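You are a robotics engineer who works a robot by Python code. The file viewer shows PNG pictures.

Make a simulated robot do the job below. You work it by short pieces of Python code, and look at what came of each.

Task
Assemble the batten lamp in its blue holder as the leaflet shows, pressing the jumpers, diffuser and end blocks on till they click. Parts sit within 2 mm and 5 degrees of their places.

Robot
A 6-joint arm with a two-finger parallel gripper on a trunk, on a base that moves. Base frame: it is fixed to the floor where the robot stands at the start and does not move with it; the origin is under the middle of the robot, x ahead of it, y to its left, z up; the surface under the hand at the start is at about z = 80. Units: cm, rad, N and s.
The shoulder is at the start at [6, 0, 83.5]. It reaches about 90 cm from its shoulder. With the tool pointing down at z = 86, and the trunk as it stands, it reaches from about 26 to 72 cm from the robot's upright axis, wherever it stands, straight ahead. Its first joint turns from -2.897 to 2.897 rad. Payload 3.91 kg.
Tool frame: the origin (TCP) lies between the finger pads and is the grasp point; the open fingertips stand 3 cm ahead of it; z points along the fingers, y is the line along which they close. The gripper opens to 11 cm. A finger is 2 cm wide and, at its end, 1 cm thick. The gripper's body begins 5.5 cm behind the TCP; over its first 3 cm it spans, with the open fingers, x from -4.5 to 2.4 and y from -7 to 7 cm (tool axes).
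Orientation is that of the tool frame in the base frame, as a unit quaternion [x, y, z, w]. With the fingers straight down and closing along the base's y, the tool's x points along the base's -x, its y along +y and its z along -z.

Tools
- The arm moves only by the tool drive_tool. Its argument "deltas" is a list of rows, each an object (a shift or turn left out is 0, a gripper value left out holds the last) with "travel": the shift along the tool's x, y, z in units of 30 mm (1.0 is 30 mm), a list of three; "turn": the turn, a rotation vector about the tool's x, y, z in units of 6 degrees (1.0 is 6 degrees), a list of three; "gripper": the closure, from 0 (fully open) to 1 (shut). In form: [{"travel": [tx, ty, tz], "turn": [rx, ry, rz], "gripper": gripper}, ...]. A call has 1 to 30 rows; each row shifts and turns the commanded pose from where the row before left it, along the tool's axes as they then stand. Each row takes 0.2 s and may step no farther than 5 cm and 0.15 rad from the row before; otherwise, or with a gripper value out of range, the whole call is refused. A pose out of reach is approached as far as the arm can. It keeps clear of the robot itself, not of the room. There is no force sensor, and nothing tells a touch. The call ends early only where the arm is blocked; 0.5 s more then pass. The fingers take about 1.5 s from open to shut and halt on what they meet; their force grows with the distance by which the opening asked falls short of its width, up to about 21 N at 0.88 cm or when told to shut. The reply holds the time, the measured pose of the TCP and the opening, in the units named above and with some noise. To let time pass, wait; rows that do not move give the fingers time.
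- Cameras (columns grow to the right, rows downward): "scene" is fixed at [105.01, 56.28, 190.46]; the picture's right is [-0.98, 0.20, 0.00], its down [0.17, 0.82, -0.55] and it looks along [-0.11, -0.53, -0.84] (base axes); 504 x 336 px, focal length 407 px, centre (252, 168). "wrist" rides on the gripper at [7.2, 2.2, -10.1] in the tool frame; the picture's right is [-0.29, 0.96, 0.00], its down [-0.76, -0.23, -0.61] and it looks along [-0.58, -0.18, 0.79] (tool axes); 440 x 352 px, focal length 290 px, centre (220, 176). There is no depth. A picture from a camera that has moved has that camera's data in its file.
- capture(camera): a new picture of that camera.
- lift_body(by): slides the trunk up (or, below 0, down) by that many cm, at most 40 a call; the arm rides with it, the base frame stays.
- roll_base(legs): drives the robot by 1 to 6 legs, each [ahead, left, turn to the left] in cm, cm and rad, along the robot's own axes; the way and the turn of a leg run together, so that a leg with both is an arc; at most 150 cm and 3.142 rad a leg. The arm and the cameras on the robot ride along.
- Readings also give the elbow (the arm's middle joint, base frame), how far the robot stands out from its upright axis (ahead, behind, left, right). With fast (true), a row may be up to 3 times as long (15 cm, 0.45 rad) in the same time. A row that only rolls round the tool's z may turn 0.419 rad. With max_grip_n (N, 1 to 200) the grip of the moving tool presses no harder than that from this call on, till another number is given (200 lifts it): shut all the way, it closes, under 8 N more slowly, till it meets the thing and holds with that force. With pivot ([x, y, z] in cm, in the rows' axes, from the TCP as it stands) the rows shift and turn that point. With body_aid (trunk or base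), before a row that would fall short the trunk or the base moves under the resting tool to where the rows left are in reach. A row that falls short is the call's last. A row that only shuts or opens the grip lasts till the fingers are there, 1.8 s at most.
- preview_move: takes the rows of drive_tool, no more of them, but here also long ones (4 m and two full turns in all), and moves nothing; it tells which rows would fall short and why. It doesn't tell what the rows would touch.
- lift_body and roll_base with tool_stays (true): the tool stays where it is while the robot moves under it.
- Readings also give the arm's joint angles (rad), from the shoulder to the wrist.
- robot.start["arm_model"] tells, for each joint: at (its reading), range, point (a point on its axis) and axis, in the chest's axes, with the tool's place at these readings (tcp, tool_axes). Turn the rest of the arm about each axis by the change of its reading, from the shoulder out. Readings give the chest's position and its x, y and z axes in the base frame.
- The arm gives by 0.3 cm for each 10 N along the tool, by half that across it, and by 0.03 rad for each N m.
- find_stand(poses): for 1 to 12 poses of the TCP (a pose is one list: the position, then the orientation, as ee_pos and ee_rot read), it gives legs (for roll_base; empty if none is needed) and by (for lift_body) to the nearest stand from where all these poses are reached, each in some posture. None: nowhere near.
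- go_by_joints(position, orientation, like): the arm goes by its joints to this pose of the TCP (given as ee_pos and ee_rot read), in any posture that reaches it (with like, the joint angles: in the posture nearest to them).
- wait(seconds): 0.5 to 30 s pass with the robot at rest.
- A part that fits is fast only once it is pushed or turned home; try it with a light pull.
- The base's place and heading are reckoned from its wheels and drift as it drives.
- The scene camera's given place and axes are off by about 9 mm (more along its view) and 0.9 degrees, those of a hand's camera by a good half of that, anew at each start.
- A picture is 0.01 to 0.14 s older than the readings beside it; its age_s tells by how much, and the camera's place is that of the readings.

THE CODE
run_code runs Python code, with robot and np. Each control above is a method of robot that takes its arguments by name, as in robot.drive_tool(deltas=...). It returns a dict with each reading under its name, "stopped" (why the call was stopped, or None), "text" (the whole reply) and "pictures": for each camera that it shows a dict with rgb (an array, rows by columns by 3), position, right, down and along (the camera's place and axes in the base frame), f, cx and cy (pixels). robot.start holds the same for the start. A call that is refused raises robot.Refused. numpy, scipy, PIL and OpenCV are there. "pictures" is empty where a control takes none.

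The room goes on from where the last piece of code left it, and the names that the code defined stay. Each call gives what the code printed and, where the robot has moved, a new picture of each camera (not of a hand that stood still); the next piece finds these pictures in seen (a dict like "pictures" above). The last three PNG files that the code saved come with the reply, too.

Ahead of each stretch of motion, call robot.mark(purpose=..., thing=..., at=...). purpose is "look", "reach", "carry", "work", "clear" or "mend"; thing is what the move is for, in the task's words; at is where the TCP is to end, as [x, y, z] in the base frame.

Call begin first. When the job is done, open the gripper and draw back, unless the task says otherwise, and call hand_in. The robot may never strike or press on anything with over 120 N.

Request:
begin()

```text
The code runs in /workdir/runs/start0.
t: 0.0
ee_pos: [39.46, -4.76, 106.46]
ee_rot: [0.001, 1.0, 0.0, 0.0]
finger_gap: 10.99
joint angles: [0.14, 0.103, 0.0, 1.173, 0.0, 1.866, -0.14]
elbow: [6.82, -0.22, 120.16]
trunk travel left (down, up): [-27.5, 31.5]
robot x, y, heading: [-0.05, 0.44, 0.001]
stands out: [44.0, 29.6, 29.6, 29.6]
chest position: [0.11, 0.06, 83.52]
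chest axes: [[1.0, 0.0, -0.0003], [0.0, 1.0, -0.0004], [0.0003, 0.0004, 1.0]]
at 0 s; pictures: scene, wrist
```

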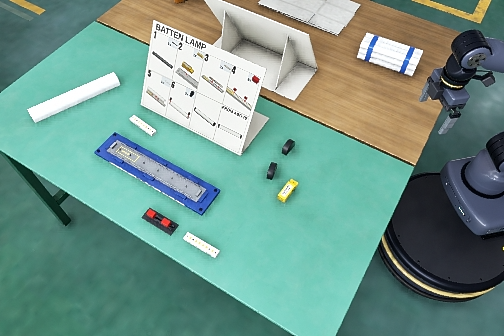

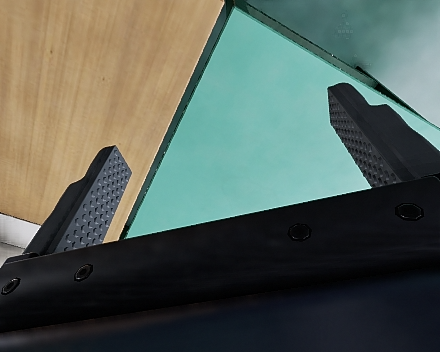

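```python
from PIL import Image
import cv2
print(robot.start.keys())
for k,v in robot.start.items():
    if k!='pictures': print(k, v)
P=robot.start['pictures']
for c in P:
    print(c,{k:v for k,v in P[c].items() if k!='rgb'})
im=P['scene']['rgb']
Image.fromarray(im).resize((1512,1008),Image.LANCZOS).save('s.png')
Image.fromarray(im[10:160,130:280]).resize((1200,1200),Image.LANCZOS).save('leaf.png')
Image.fromarray(im[105:270,85:310]).resize((1350,990),Image.LANCZOS).save('parts.png')
```

```text
dict_keys(['stopped', 'text', 't', 'ee_pos', 'ee_rot', 'finger_gap', 'joint angles', 'elbow', 'trunk travel left (down, up)', 'robot x, y, heading', 'stands out', 'chest position', 'chest axes', 'pictures', 'arm_model'])
stopped None
text t: 0.0
ee_pos: [39.46, -4.76, 106.46]
ee_rot: [0.001, 1.0, 0.0, 0.0]
finger_gap: 10.99
joint angles: [0.14, 0.103, 0.0, 1.173, 0.0, 1.866, -0.14]
elbow: [6.82, -0.22, 120.16]
trunk travel left (down, up): [-27.5, 31.5]
robot x, y, heading: [-0.05, 0.44, 0.001]
stands out: [44.0, 29.6, 29.6, 29.6]
chest position: [0.11, 0.06, 83.52]
chest axes: [[1.0, 0.0, -0.0003], [0.0, 1.0, -0.0004], [0.0003, 0.0004, 1.0]]
t 0.0
ee_pos [39.46, -4.76, 106.46]
ee_rot [0.001, 1.0, 0.0, 0.0]
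finger_gap 10.99
joint angles [0.14, 0.103, 0.0, 1.173, 0.0, 1.866, -0.14]
elbow [6.82, -0.22, 120.16]
trunk travel left (down, up) [-27.5, 31.5]
robot x, y, heading [-0.05, 0.44, 0.001]
stands out [44.0, 29.6, 29.6, 29.6]
chest position [0.11, 0.06, 83.52]
chest axes [[1.0, 0.0, -0.0003], [0.0, 1.0, -0.0004], [0.0003, 0.0004, 1.0]]
arm_model {'at': [0.13875, 0.10367, 0.0, 1.17216, 0.0, 1.86576, -0.13893], 'range': [[-2.86234, 2.86234], [-1.46608, 2.05949], [0.0, 0.0], [0.03491, 2.6529], [-2.86234, 2.86234], [-2.00713, 2.00713], [-3.00197, 3.00197]], 'point': [[5.98, -0.02, -16.55], [5.98, -0.03, 0.02], [7.1, -0.19, 10.88], [6.75, -0.15, 36.53], [17.8, -1.7, 36.79], [39.45, -4.72, 43.44], [39.45, -4.72, 36.44]], 'axis': [[0.0003, 0.0004, -1.0], [0.1384, 0.9904, 0.0004], [0.0, 0.0, 0.0], [0.1384, 0.9904, 0.0004], [0.9475, -0.1325, 0.2909], [0.1384, 0.9904, 0.0003], [0.0003, 0.0003, -1.0]], 'slides': [False, False, False, False, False, False, False], 'tcp': [39.45, -4.72, 22.94], 'tool_axes': [[-1.0, 0.0, -0.0003], [0.0, 1.0, 0.0003], [0.0003, 0.0003, -1.0]]}
scene {'position': array([105.01,  56.28, 190.46]), 'right': array([-0.9799,  0.1993,  0.    ]), 'down': array([ 0.1671,  0.8213, -0.5455]), 'along': array([-0.1087, -0.5346, -0.8381]), 'f': 406.8, 'cx': 252.0, 'cy': 168.0, 'age_s': 0.079}
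wrist {'position': array([ 32.32,  -2.51, 116.48]), 'right': array([ 2.891e-01,  9.573e-01, -5.000e-04]), 'down': array([ 0.7605, -0.2293,  0.6075]), 'along': array([ 0.5815, -0.1759, -0.7943]), 'f': 289.9, 'cx': 220.0, 'cy': 176.0, 'age_s': 0.084}
at 0 s; pictures: s.png, leaf.png, parts.png
```

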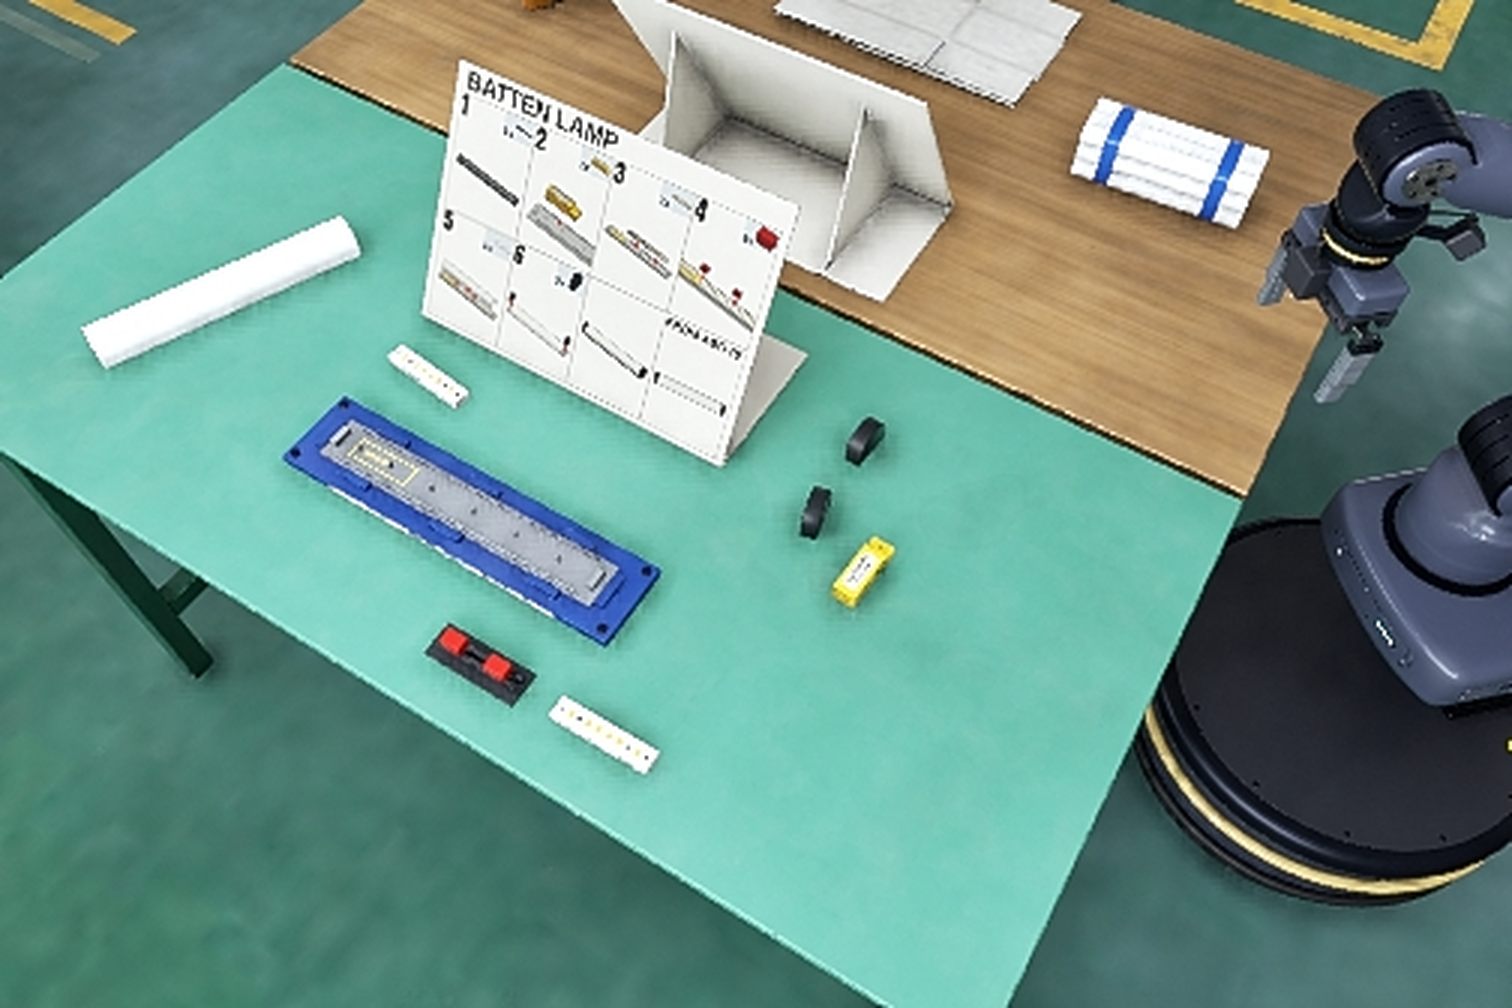

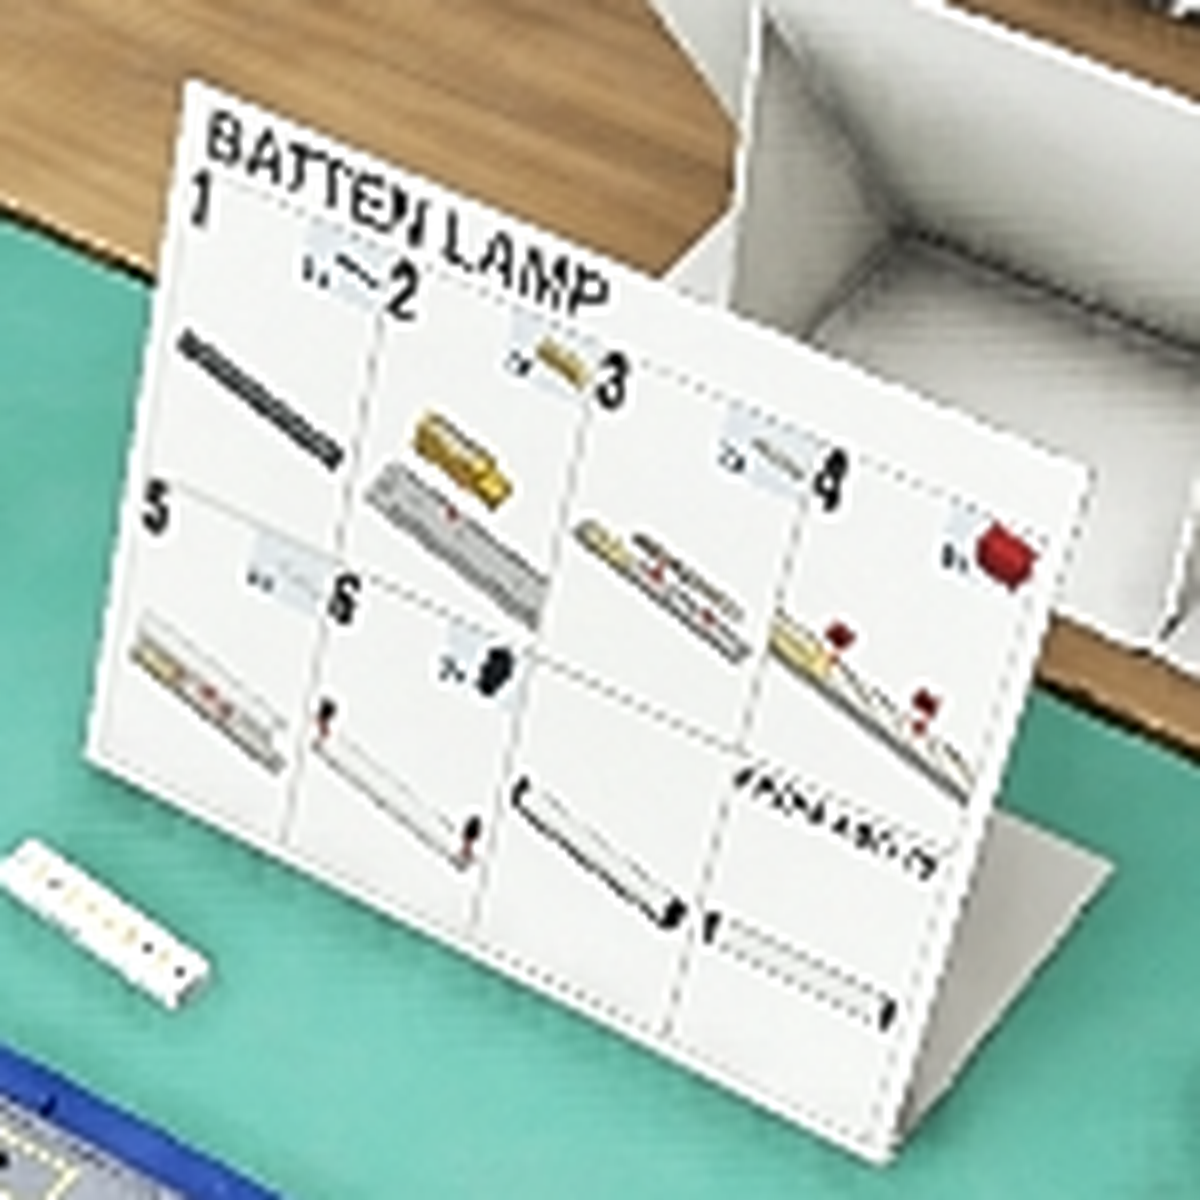

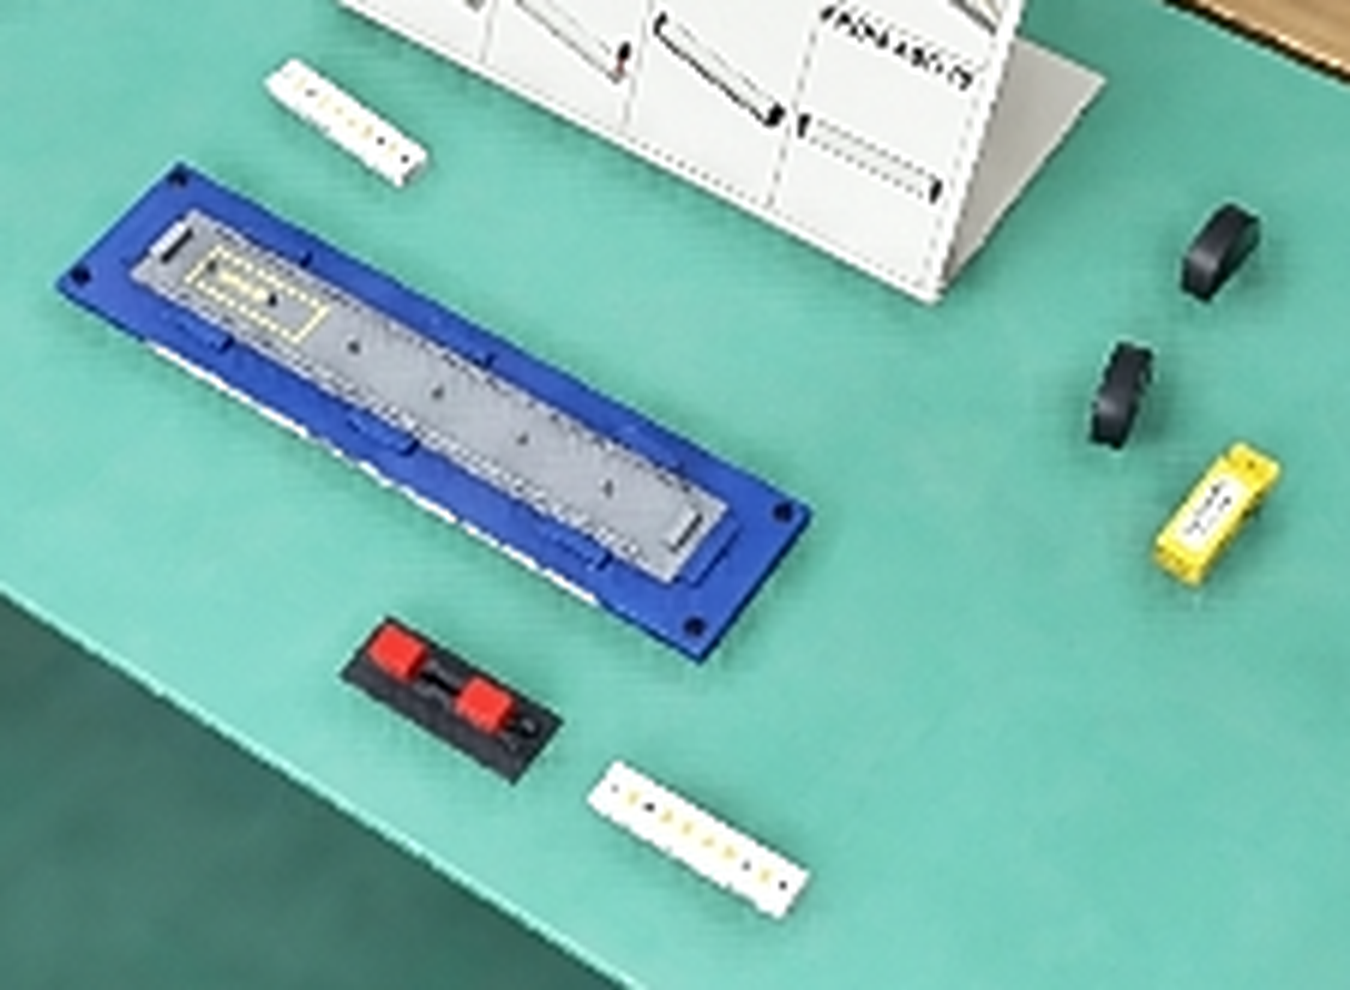

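```python
def ray(c,u,v):
    d=np.array(c['along'])+np.array(c['right'])*(u-c['cx'])/c['f']+np.array(c['down'])*(v-c['cy'])/c['f']
    return d/np.linalg.norm(d)
def hit(c,u,v,z=80):
    d=ray(c,u,v);p=np.array(c['position']);return p+d*(z-p[2])/d[2]
def proj(c,X):
    X=np.asarray(X,float)-np.array(c['position'])
    z=X@np.array(c['along'])
    return np.stack([c['cx']+c['f']*(X@np.array(c['right']))/z,c['cy']+c['f']*(X@np.array(c['down']))/z],-1)
S=P['scene']
pts={'tableTL':(290,65),'tableR':(1243,497),'tableB':(1005,1008),'tableedge1':(0,447),'edge2':(860,1000),'edgeL':(0,280),
'holder a':(345,397),'hb':(283,458),'hc':(607,645),'hd':(661,571),'driver':(863,572),'end1':(865,445),'end2':(815,515),'board1':(428,376),'board2':(603,735),'jump':(480,665),'dif a':(92,348),'dif b':(352,238),'leaf a':(422,313),'leaf b':(724,465),'leaf c':(808,355)}
for k,(u,v) in pts.items(): print(k,hit(S,u/3,v/3).round(1))
caps=[robot.capture(camera='scene')['pictures']['scene']['rgb'].astype(float) for i in range(8)]
A=np.mean(caps,0); print(np.std(caps,0).mean())
S0=dict(S);S0['rgb']=A.astype(np.uint8)
# top-down rectification
def rect(c,x0,x1,y0,y1,z,s):
    xs=np.arange(x0,x1,1/s);ys=np.arange(y1,y0,-1/s)
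    X,Y=np.meshgrid(xs,ys);uv=proj(c,np.stack([X,Y,np.full_like(X,z)],-1)).astype(np.float32)-0.5
    return cv2.remap(c['rgb'],uv[...,0],uv[...,1],cv2.INTER_CUBIC)
Image.fromarray(rect(S0,20,190,-70,50,80,8)).save('top.png')
```

```text
tableTL [140.4 -99.7  80. ]
tableR [38.8 -4.5 80. ]
tableB [80.1 40.2 80. ]
tableedge1 [171.7 -38.4  80. ]
edge2 [92.1 37.1 80. ]
edgeL [175.  -64.8  80. ]
holder a [133.9 -37.9  80. ]
hb [140.8 -30.6  80. ]
hc [108.7  -0.6  80. ]
hd [102.1  -8.   80. ]
driver [81.4 -3.7 80. ]
end1 [ 77.2 -19.4  80. ]
end2 [ 84.8 -11.5  80. ]
board1 [124.4 -39.1  80. ]
board2 [110.4   8.9  80. ]
jump [121.4  -0.9  80. ]
dif a [163.  -51.3  80. ]
dif b [132.5 -63.5  80. ]
leaf a [124.6 -49.   80. ]
leaf b [ 93.1 -19.9  80. ]
leaf c [ 80.5 -33.4  80. ]
0.7172331371480112
at 0 s; pictures: top.png
```

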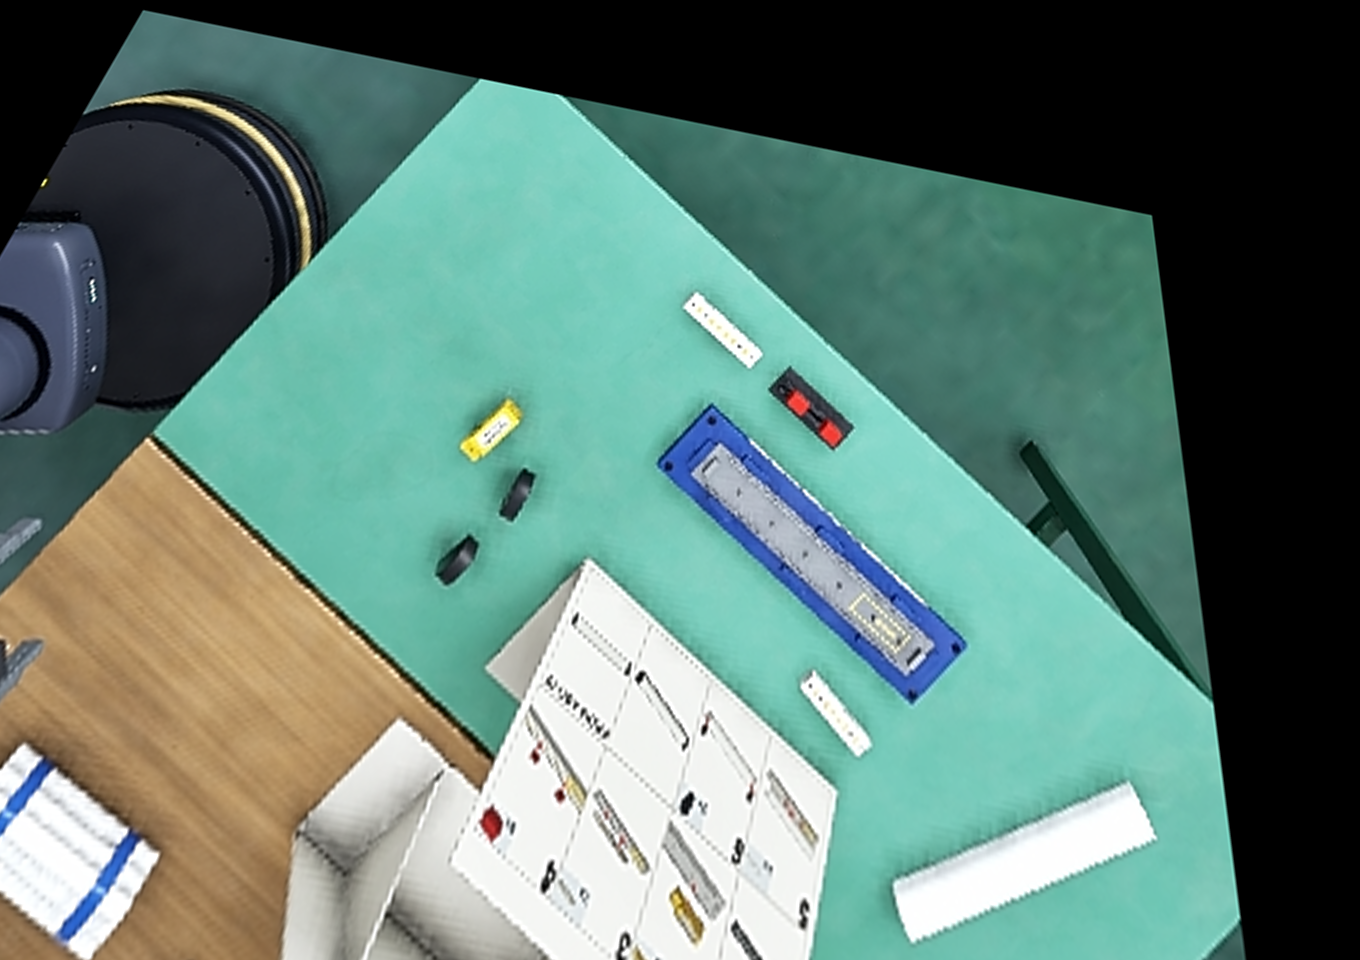

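```python
th=np.radians(-43.3);E1=np.array([np.cos(th),np.sin(th),0]);N1=np.array([-np.sin(th),np.cos(th),0])
def en(p): return np.array([p@E1,p@N1,p[2]]).round(1)
for z in (55,60,65,70):
    print(z,[hit(S,u/3,v/3,z).round(1) for u,v in [(1340,487),(1328,520),(1430,700),(1470,706),(1385,530)]])
for z in (15,20,25,30): print(z,[hit(S,u/3,v/3,z).round(1) for u,v in [(1180,680),(1290,522),(1400,850)]])
print('foot',en(hit(S,195/3,675/3,0)), en(hit(S,212/3,662/3,0)))
for k,(u,v) in pts.items(): print(k,en(hit(S,u/3,v/3)))
# leaflet top corners: same e as bottom corners
for (u,v),b in (((461,60),(422,313)),((799,205),(724,465))):
    e=hit(S,b[0]/3,b[1]/3)@E1;d=ray(S,u/3,v/3);p=S['position'];print(en(p+d*(e-p@E1)/(d@E1)))
Image.fromarray(S0['rgb'][20:336,360:504]).resize((144*4,316*4),Image.LANCZOS).save('rob.png')
Image.fromarray(S0['rgb'][120:260,0:120]).resize((120*7,140*7),Image.LANCZOS).save('leg.png')
```

```text
55 [array([ 10.4, -17.2,  55. ]), array([ 14.3, -12.7,  55. ]), array([13.8, 13.5, 55. ]), array([ 9.5, 15.1, 55. ]), array([ 7.7, -9.8, 55. ])]
60 [array([ 13.9, -14.5,  60. ]), array([ 17.7, -10.2,  60. ]), array([17.2, 15. , 60. ]), array([13.1, 16.6, 60. ]), array([11.3, -7.3, 60. ])]
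65 [array([ 17.4, -11.8,  65. ]), array([21. , -7.6, 65. ]), array([20.6, 16.6, 65. ]), array([16.6, 18.2, 65. ]), array([14.9, -4.9, 65. ])]
70 [array([20.9, -9.1, 70. ]), array([24.4, -5.1, 70. ]), array([23.9, 18.2, 70. ]), array([20.1, 19.7, 70. ]), array([18.5, -2.5, 70. ])]
15 [array([ 23.7, -10.1,  15. ]), array([ -5.9, -34. ,  15. ]), array([ 2.8, 21.5, 15. ])]
20 [array([26. , -8.2, 20. ]), array([ -2.8, -31.4,  20. ]), array([ 5.7, 22.5, 20. ])]
25 [array([28.3, -6.3, 25. ]), array([  0.4, -28.8,  25. ]), array([ 8.6, 23.5, 25. ])]
30 [array([30.6, -4.4, 30. ]), array([  3.6, -26.3,  30. ]), array([11.5, 24.5, 30. ])]
foot [166.2  87.7   0. ] [165.5  84.4   0. ]
tableTL [170.5  23.7  80. ]
tableR [31.3 23.3 80. ]
tableB [30.7 84.2 80. ]
tableedge1 [151.3  89.8  80. ]
edge2 [41.5 90.1 80. ]
edgeL [171.8  72.9  80. ]
holder a [123.4  64.3  80. ]
hb [123.4  74.3  80. ]
hc [79.5 74.1 80. ]
hd [79.7 64.2 80. ]
driver [61.8 53.2 80. ]
end1 [69.5 38.8 80. ]
end2 [69.6 49.7 80. ]
board1 [117.4  56.9  80. ]
board2 [74.3 82.1 80. ]
jump [89.  82.6 80. ]
dif a [153.7  74.5  80. ]
dif b [140.   44.7  80. ]
leaf a [124.3  49.7  80. ]
leaf b [81.4 49.4 80. ]
leaf c [81.5 30.9 80. ]
[124.3  34.2 105.8]
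[ 81.4  34.7 106.5]
at 0 s; pictures: rob.png, leg.png
```

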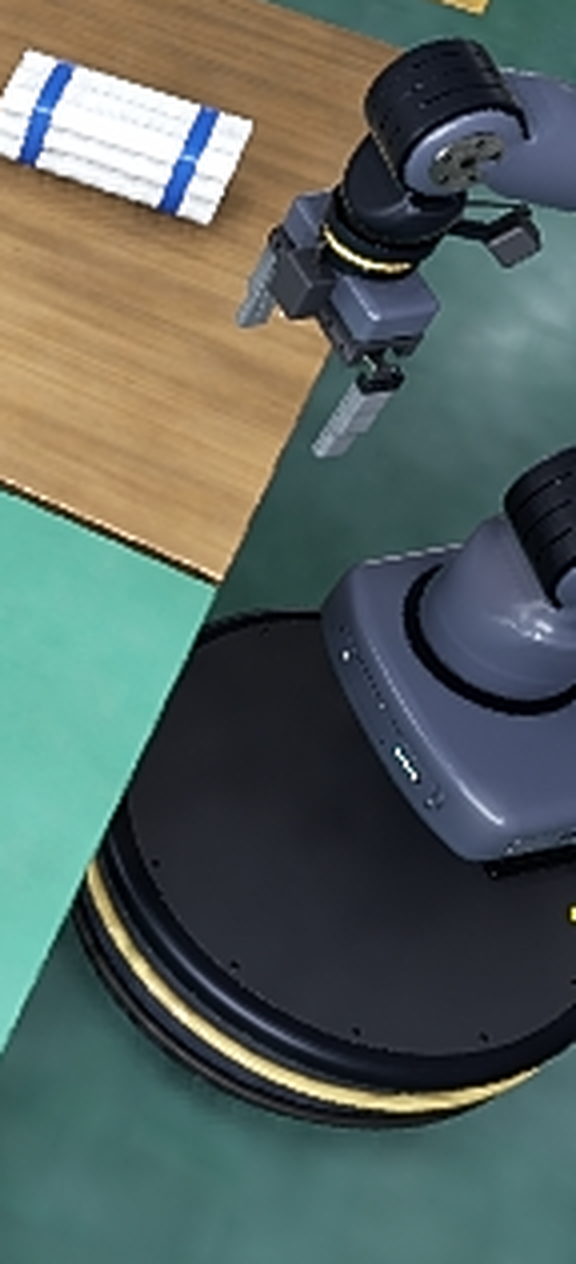

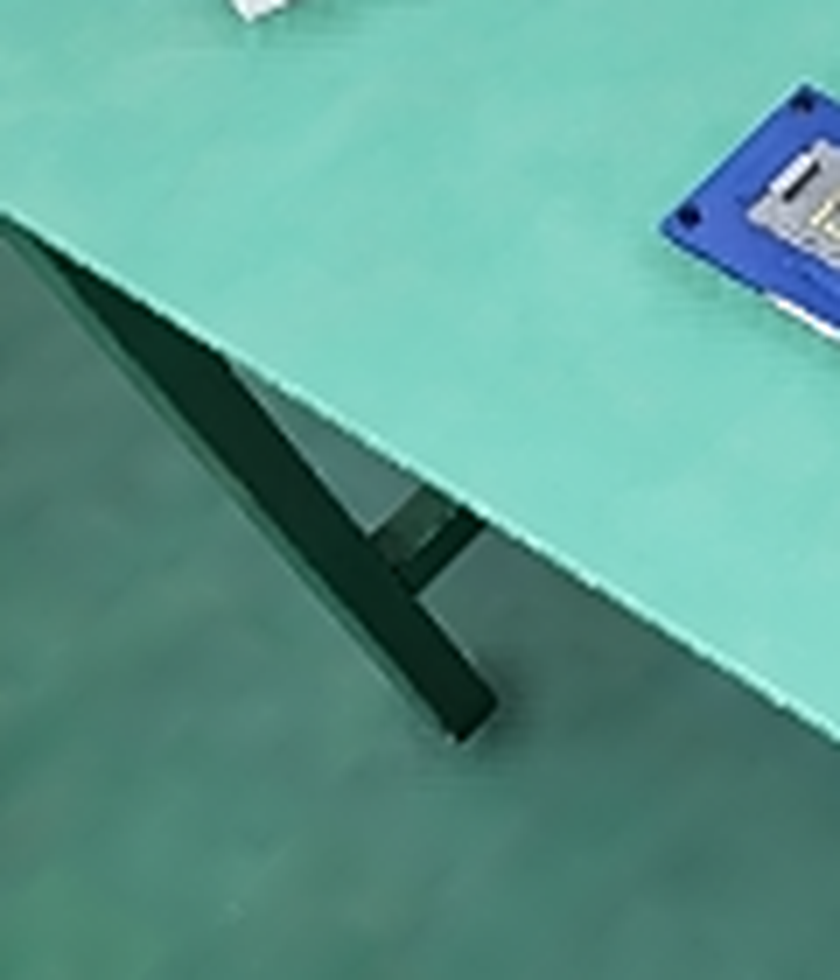

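```python
from scipy.spatial.transform import Rotation as Rot
def W(e,n,z): return E1*e+N1*n+np.array([0,0,z])
def legs_for(start,wps):
    x,y,h=start;out=[]
    for e,n,hd in wps:
        p=W(e,n,0);h2=np.radians(hd)+th;dt=h2-h
        d=np.array([p[0]-x,p[1]-y]);d=np.array([[np.cos(h),np.sin(h)],[-np.sin(h),np.cos(h)]])@d
        if abs(dt)>1e-4:
            V=np.array([[np.sin(dt),-(1-np.cos(dt))],[1-np.cos(dt),np.sin(dt)]])/dt;d=np.linalg.solve(V,d)
        out.append([float(d[0]),float(d[1]),float(dt)]);x,y,h=p[0],p[1],h2
    return out
LOG=[]
def keep(r,name=None):
    global cur
    cur=r
    return r
L=legs_for(robot.start['robot x, y, heading'],[(-7,88,0),(33,128,-90),(68,120,-90)])
print(L)
robot.mark(purpose='reach',thing='driver',at=[float(v) for v in W(63,80.5,118.5)])
r=keep(robot.lift_body(by=12));print(r['text'])
r=keep(robot.roll_base(legs=L));print(r['text'])
```

```text
[[26.846954071918958, 86.00848291382863, -0.7567275661135446], [9.522340569905979e-15, 62.83185307179586, -1.5707963267948966], [7.999999999999991, 34.999999999999986, 0.0]]
t: 2.0
ee_pos: [39.46, -4.6, 118.33]
ee_rot: [0.001, 1.0, -0.001, 0.0]
finger_gap: 10.99
joint angles: [0.138, 0.103, 0.0, 1.175, 0.0, 1.864, -0.138]
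elbow: [6.73, -0.36, 132.05]
trunk travel left (down, up): [-39.5, 19.5]
robot x, y, heading: [-0.05, 0.44, 0.001]
stands out: [44.0, 29.6, 29.6, 29.6]
chest position: [-0.11, 0.08, 95.5]
chest axes: [[1.0, 0.0, -0.0003], [0.0, 1.0, -0.0004], [0.0003, 0.0004, 1.0]]
t: 12.3
ee_pos: [80.75, 38.52, 118.39]
ee_rot: [0.538, 0.843, -0.001, 0.0]
finger_gap: 10.99
joint angles: [0.138, 0.105, 0.0, 1.173, 0.0, 1.864, -0.138]
elbow: [70.92, 69.91, 132.12]
trunk travel left (down, up): [-39.5, 19.5]
robot x, y, heading: [68.6, 76.24, -1.137]
stands out: [44.0, 29.6, 29.6, 29.6]
chest position: [68.31, 76.3, 95.38]
chest axes: [[0.421, -0.9071, -0.0003], [0.9071, 0.421, -0.0004], [0.0004, -0.0001, 1.0]]
stopped in leg 2: the robot was blocked (the scanner: something stands in the base's way); the commanded pose is now the measured one
at 12 s; pictures: scene, wrist
```

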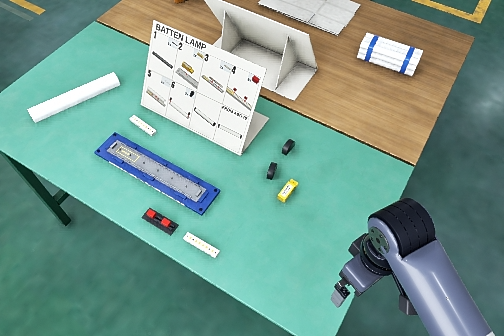

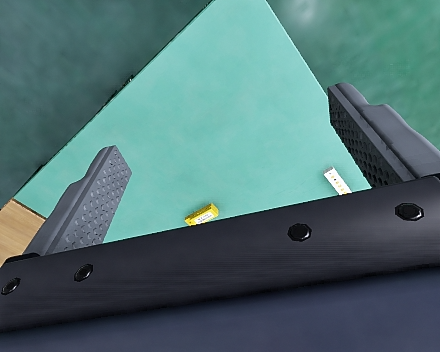

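```python
Wc=seen['wrist'];print({k:v for k,v in Wc.items() if k!='rgb'})
print(en(np.array([68.6,76.24,0])))
for k,(u,v) in {'driver':(201,214),'board2 end':(329,170),'side a':(215,0),'side b':(14,200),'front a':(266,0),'front b':(328,100),'gap':(47,219)}.items():
    print(k,en(hit(Wc,u,v,80)))
Image.fromarray(Wc['rgb']).resize((1320,1056),Image.LANCZOS).save('w.png')
Image.fromarray(seen['scene']['rgb']).resize((1512,1008),Image.LANCZOS).save('s.png')
for u,v in [(300,10),(440,0),(440,140),(0,0),(0,190),(200,0)]: print((u,v),en(hit(Wc,u,v,0)))
```

```text
{'position': array([ 79.51,  46.02, 128.53]), 'right': array([ 9.903e-01,  1.392e-01, -2.000e-04]), 'down': array([ 0.1106, -0.7853,  0.6092]), 'along': array([ 0.0847, -0.6033, -0.7931]), 'f': 289.9, 'cx': 220.0, 'cy': 176.0, 'age_s': 0.08}
[ -2.4 102.5   0. ]
driver [61.4 54.2 80. ]
board2 end [68.3 83.4 80. ]
side a [30.  84.1 80. ]
side b [31.7 24.2 80. ]
front a [34.6 89.8 80. ]
front b [54.1 90.  80. ]
gap [39.7 24.5 80. ]
(300, 10) [ 59.3 101.3   0. ]
(440, 0) [ 89.7 144.6   0. ]
(440, 140) [155.4 128.4   0. ]
(0, 0) [-15.1  13.7   0. ]
(0, 190) [ 31.5 -79.8   0. ]
(200, 0) [32.5 73.2  0. ]
at 12 s; pictures: w.png, s.png
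```

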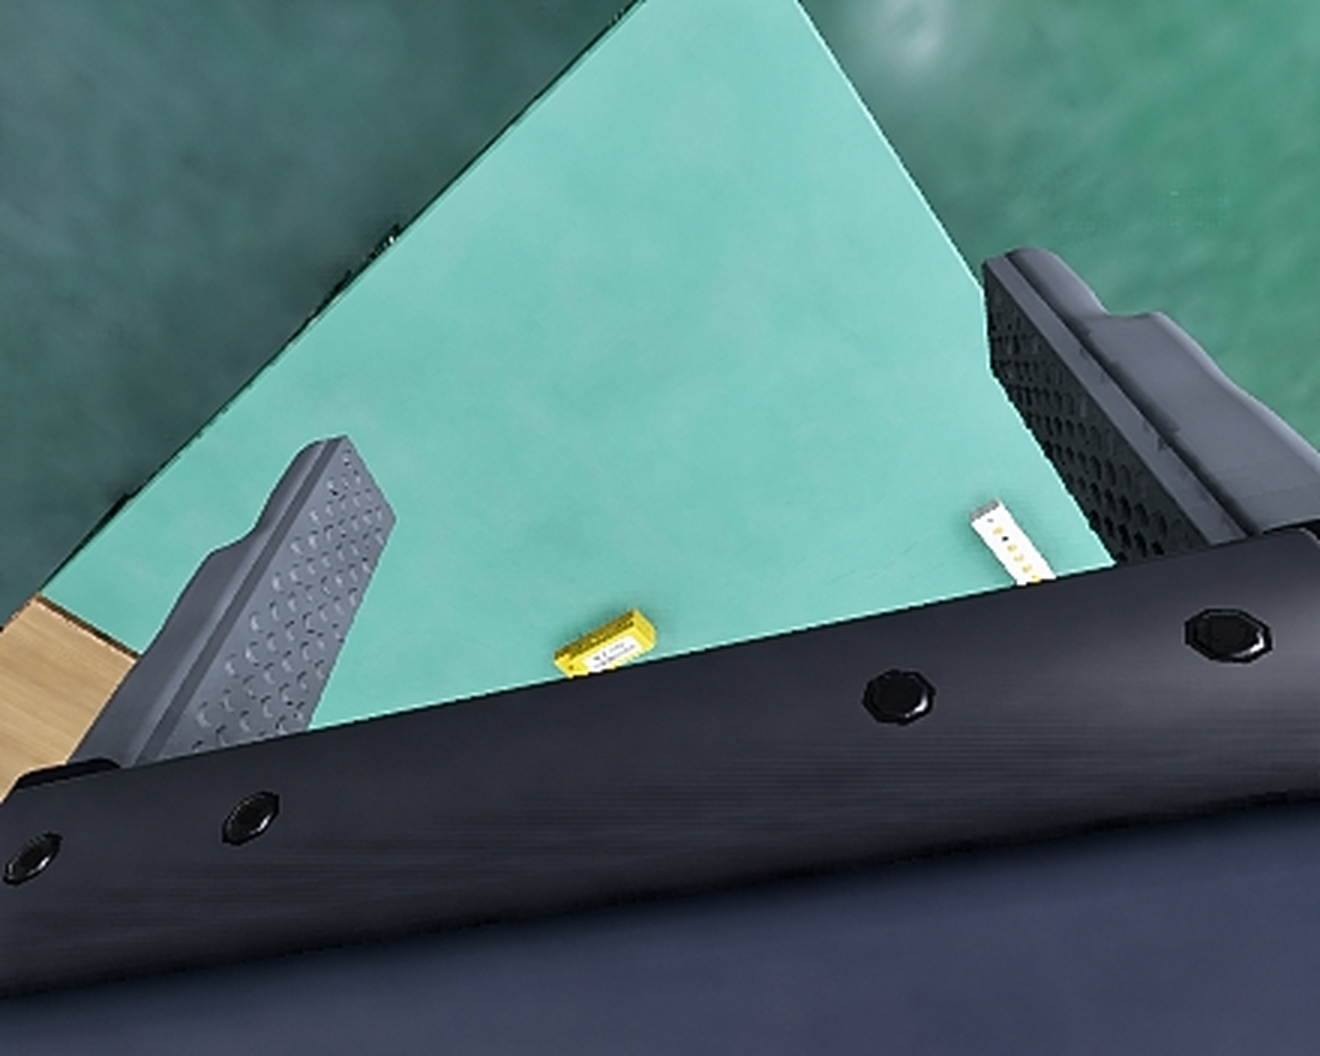

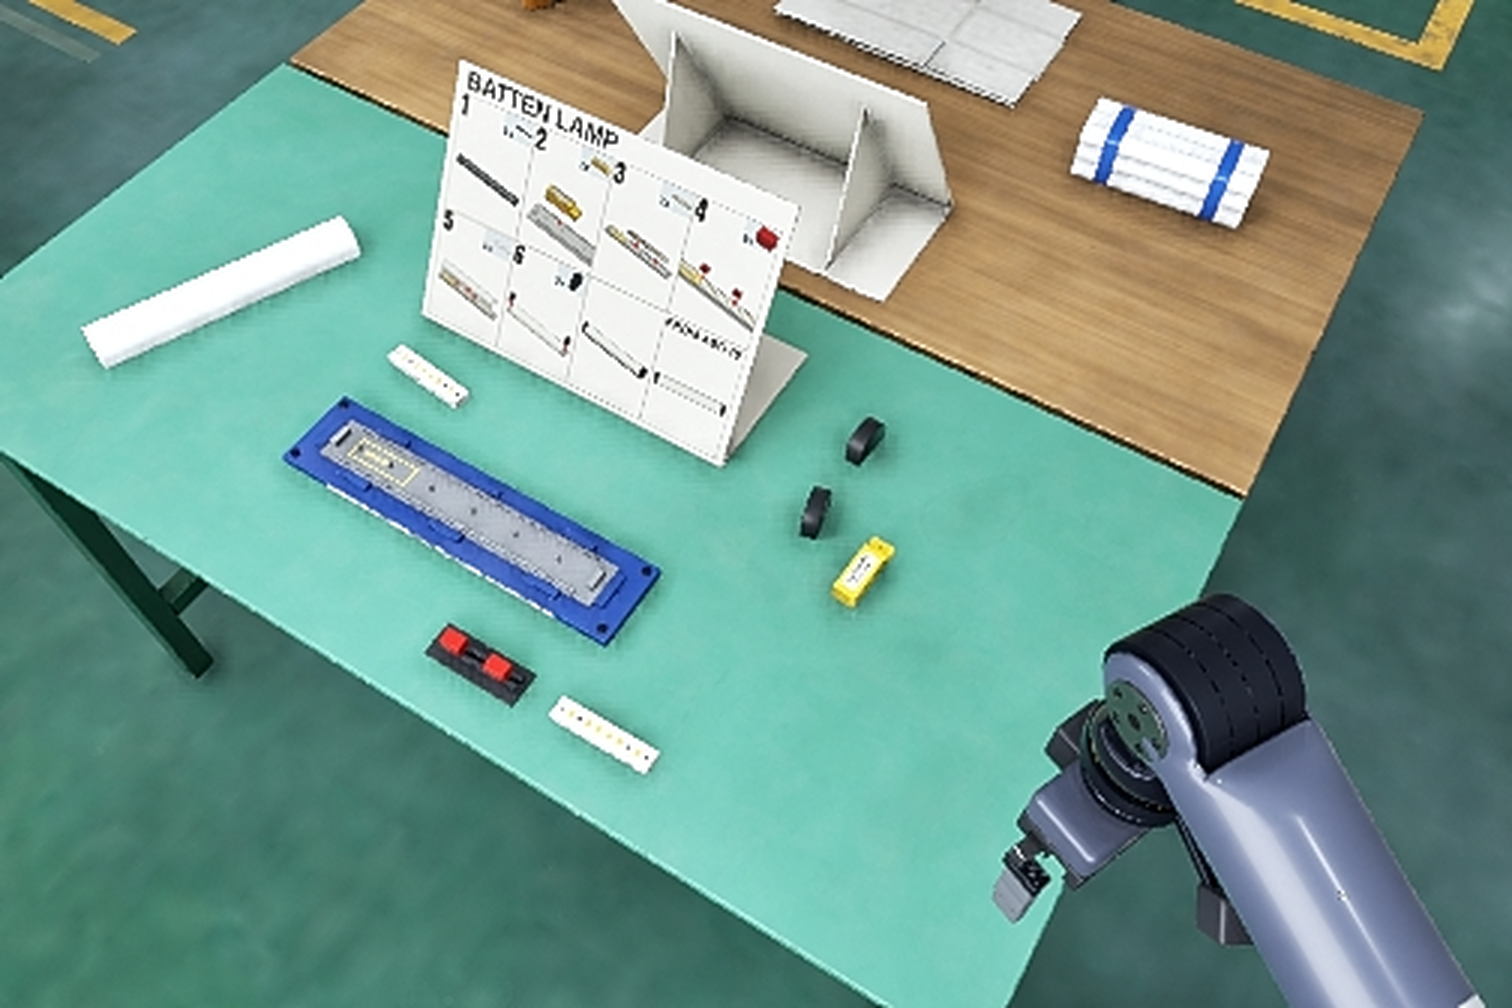

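```python
from scipy.spatial.transform import Slerp
def pose(r=None):
    r=r or cur
    return np.array(r['ee_pos'],float),Rot.from_quat(r['ee_rot'])
def rows_from(poses,p0,R0,grips=None):
    rows=[];p,R=p0,R0
    for i,(q,Q) in enumerate(poses):
        row={'travel':[float(v) for v in R.inv().apply(q-p)/3.0],'turn':[float(v) for v in (R.inv()*Q).as_rotvec()/np.radians(6)]}
        if grips is not None and grips[i] is not None: row['gripper']=float(grips[i])
        rows.append(row);p,R=q,Q
    return rows
robot.mark(purpose='look',thing='obstacle in the way of the base',at=cur['ee_pos'])
rows=[{'turn':[0,0,-a/6]} for a in (10,20,23,23,20,10)]
r=keep(robot.drive_tool(deltas=rows));print(r['text']);print(r['pictures'].keys())
```

```text
t: 13.8
ee_pos: [80.66, 38.5, 118.37]
ee_rot: [-0.352, 0.936, 0.0, 0.0]
finger_gap: 10.99
joint angles: [0.14, 0.105, 0.0, 1.169, 0.0, 1.868, -1.995]
elbow: [70.92, 69.91, 132.12]
joints allow a turn about the tool's z of: [4.887, -0.873]
trunk travel left (down, up): [-39.5, 19.5]
robot x, y, heading: [68.61, 76.24, -1.137]
stands out: [46.6, 29.6, 29.6, 29.6]
chest position: [68.31, 76.3, 95.38]
chest axes: [[0.421, -0.9071, -0.0003], [0.9071, 0.421, -0.0004], [0.0004, -0.0001, 1.0]]
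dict_keys([])
at 14 s; pictures: scene, wrist
```

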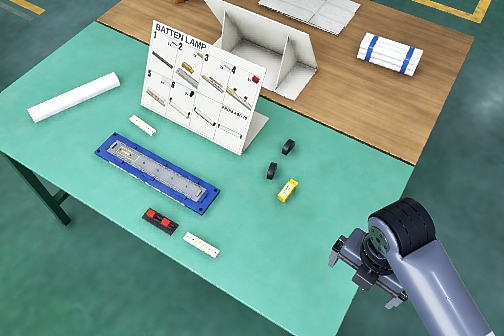

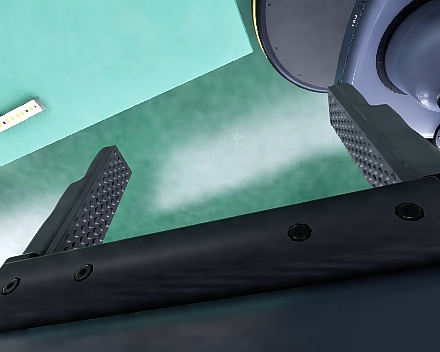

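```python
Wc=seen['wrist']
def rectEN(c,e0,e1,n0,n1,z,s,grid=None):
    # picture as the robot sees it from the front: e grows to the left, n grows downward
    es=e1-(np.arange(int((e1-e0)*s))+.5)/s;ns=n0+(np.arange(int((n1-n0)*s))+.5)/s
    Eg,Ng=np.meshgrid(es,ns);X=Eg[...,None]*E1+Ng[...,None]*N1+np.array([0,0,z])
    uv=proj(c,X).astype(np.float32)-0.5
    out=cv2.remap(np.ascontiguousarray(c['rgb']),uv[...,0],uv[...,1],cv2.INTER_CUBIC)
    if grid:
        for e in np.arange(np.ceil(e0/grid)*grid,e1,grid):
            x=int((e1-e)*s);cv2.line(out,(x,0),(x,10),(255,0,0),1);cv2.putText(out,'%g'%e,(x+2,20),0,0.4,(255,0,0),1)
            for n in np.arange(np.ceil(n0/grid)*grid,n1,grid): cv2.circle(out,(x,int((n-n0)*s)),1,(255,0,0),-1)
        for n in np.arange(np.ceil(n0/grid)*grid,n1,grid):
            y=int((n-n0)*s);cv2.putText(out,'%g'%n,(2,y),0,0.4,(255,0,0),1)
    return out
Image.fromarray(Wc['rgb']).resize((1320,1056),Image.LANCZOS).save('w.png')
Image.fromarray(rectEN(Wc,-80,160,60,240,0,5,20)).save('floor.png')
```

```text
at 14 s; pictures: w.png, floor.png
```

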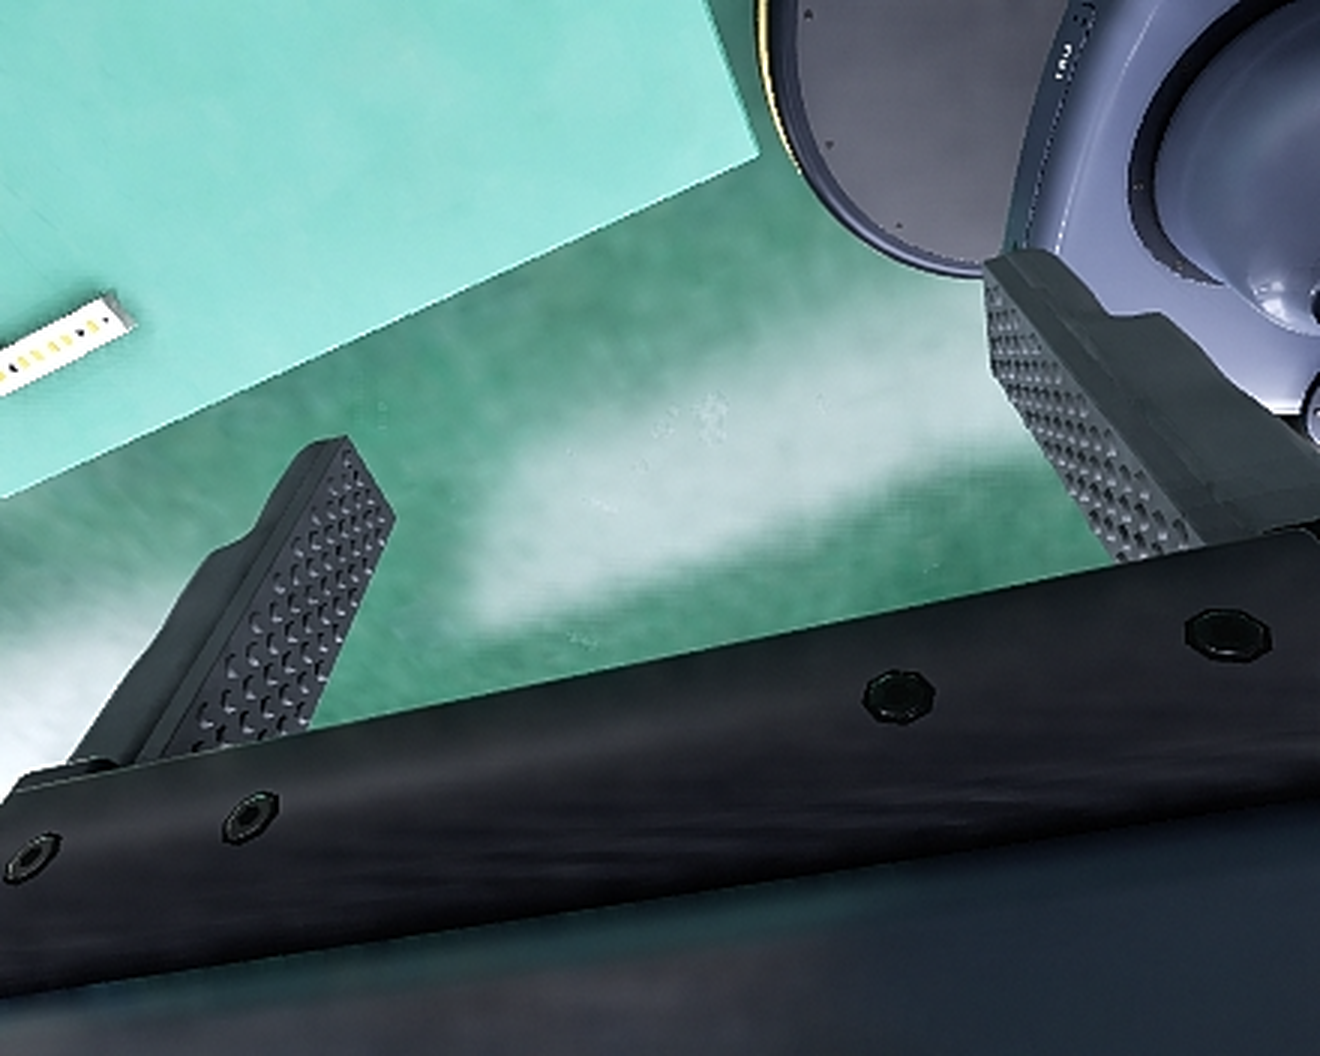

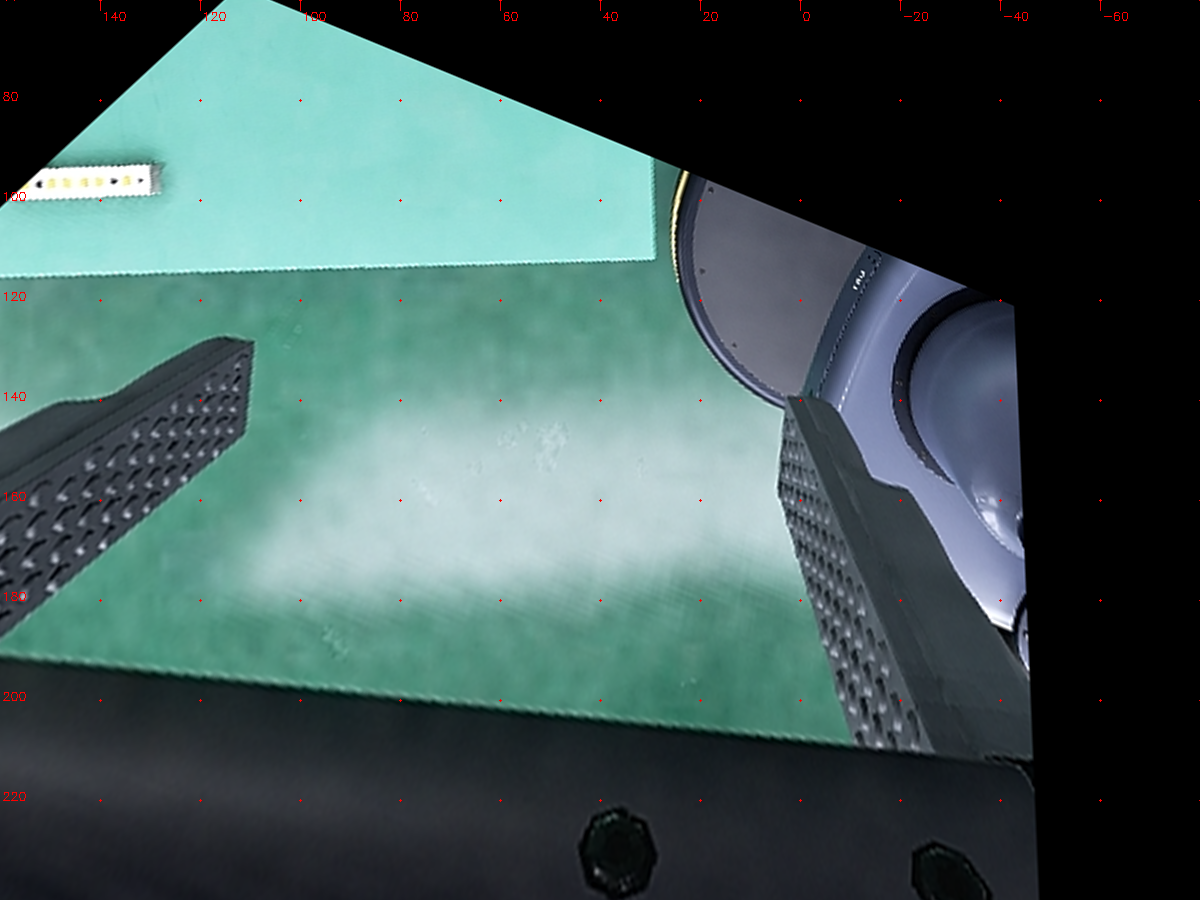

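```python
L=legs_for(cur['robot x, y, heading'],[(13,117.3,-22),(42,123.5,-70),(68,120,-90)])
print(L)
robot.mark(purpose='reach',thing='driver',at=[float(v) for v in W(63,80.5,118.5)])
r=keep(robot.roll_base(legs=L));print(r['text'])
```

```text
[[8.733075735620396, 19.425854038960868, -0.0027000015522971044], [16.153438475939407, 25.919072764881786, -0.8377580409572782], [8.002244974814094, 25.12459530761625, -0.34906585039886595]]
t: 16.1
ee_pos: [81.17, 38.6, 118.38]
ee_rot: [-0.35, 0.937, 0.0, 0.0]
finger_gap: 10.99
joint angles: [0.14, 0.106, 0.0, 1.171, 0.0, 1.866, -1.99]
elbow: [71.37, 70.01, 131.93]
trunk travel left (down, up): [-39.5, 19.5]
robot x, y, heading: [68.88, 76.38, -1.138]
stands out: [46.6, 29.6, 29.6, 29.6]
chest position: [68.69, 76.34, 95.34]
chest axes: [[0.4211, -0.907, -0.0003], [0.907, 0.4211, -0.0004], [0.0004, -0.0001, 1.0]]
stopped in leg 1: the robot was blocked (the scanner: something stands in the base's way); the commanded pose is now the measured one
at 16 s; pictures: scene, wrist
```

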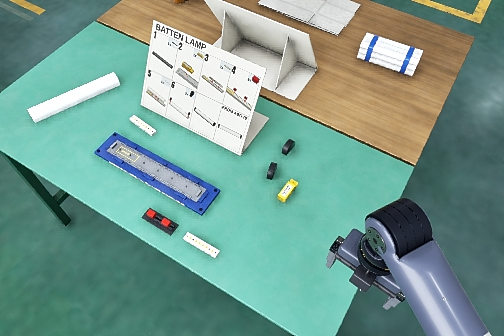

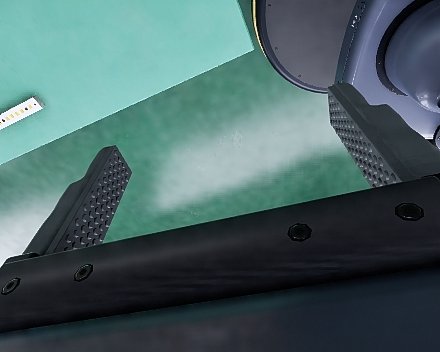

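```python
L=legs_for(cur['robot x, y, heading'],[(-2,113,-25),(31,135,-85),(68,129,-90)])
print(L)
robot.mark(purpose='reach',thing='driver',at=[float(v) for v in W(63,89.5,118.5)])
r=keep(robot.roll_base(legs=L));print(r['text'])
```

```text
[[-3.8163734509070615, 9.435360876534192, -0.054059879112127174], [0.9494703794226327, 41.52211496018445, -1.0471975511965979], [7.610621356969306, 36.71471670526047, -0.08726646259971638]]
t: 17.8
ee_pos: [81.17, 38.6, 118.38]
ee_rot: [-0.35, 0.937, 0.0, 0.0]
finger_gap: 10.99
joint angles: [0.14, 0.106, 0.0, 1.171, 0.0, 1.866, -1.99]
elbow: [71.37, 70.01, 131.93]
trunk travel left (down, up): [-39.5, 19.5]
robot x, y, heading: [68.88, 76.38, -1.138]
stands out: [46.6, 29.6, 29.6, 29.6]
chest position: [68.7, 76.34, 95.34]
chest axes: [[0.4211, -0.907, -0.0003], [0.907, 0.4211, -0.0004], [0.0004, -0.0001, 1.0]]
stopped in leg 1: the robot was blocked (the scanner: something stands in the base's way); the commanded pose is now the measured one
at 18 s; pictures: scene, wrist
```

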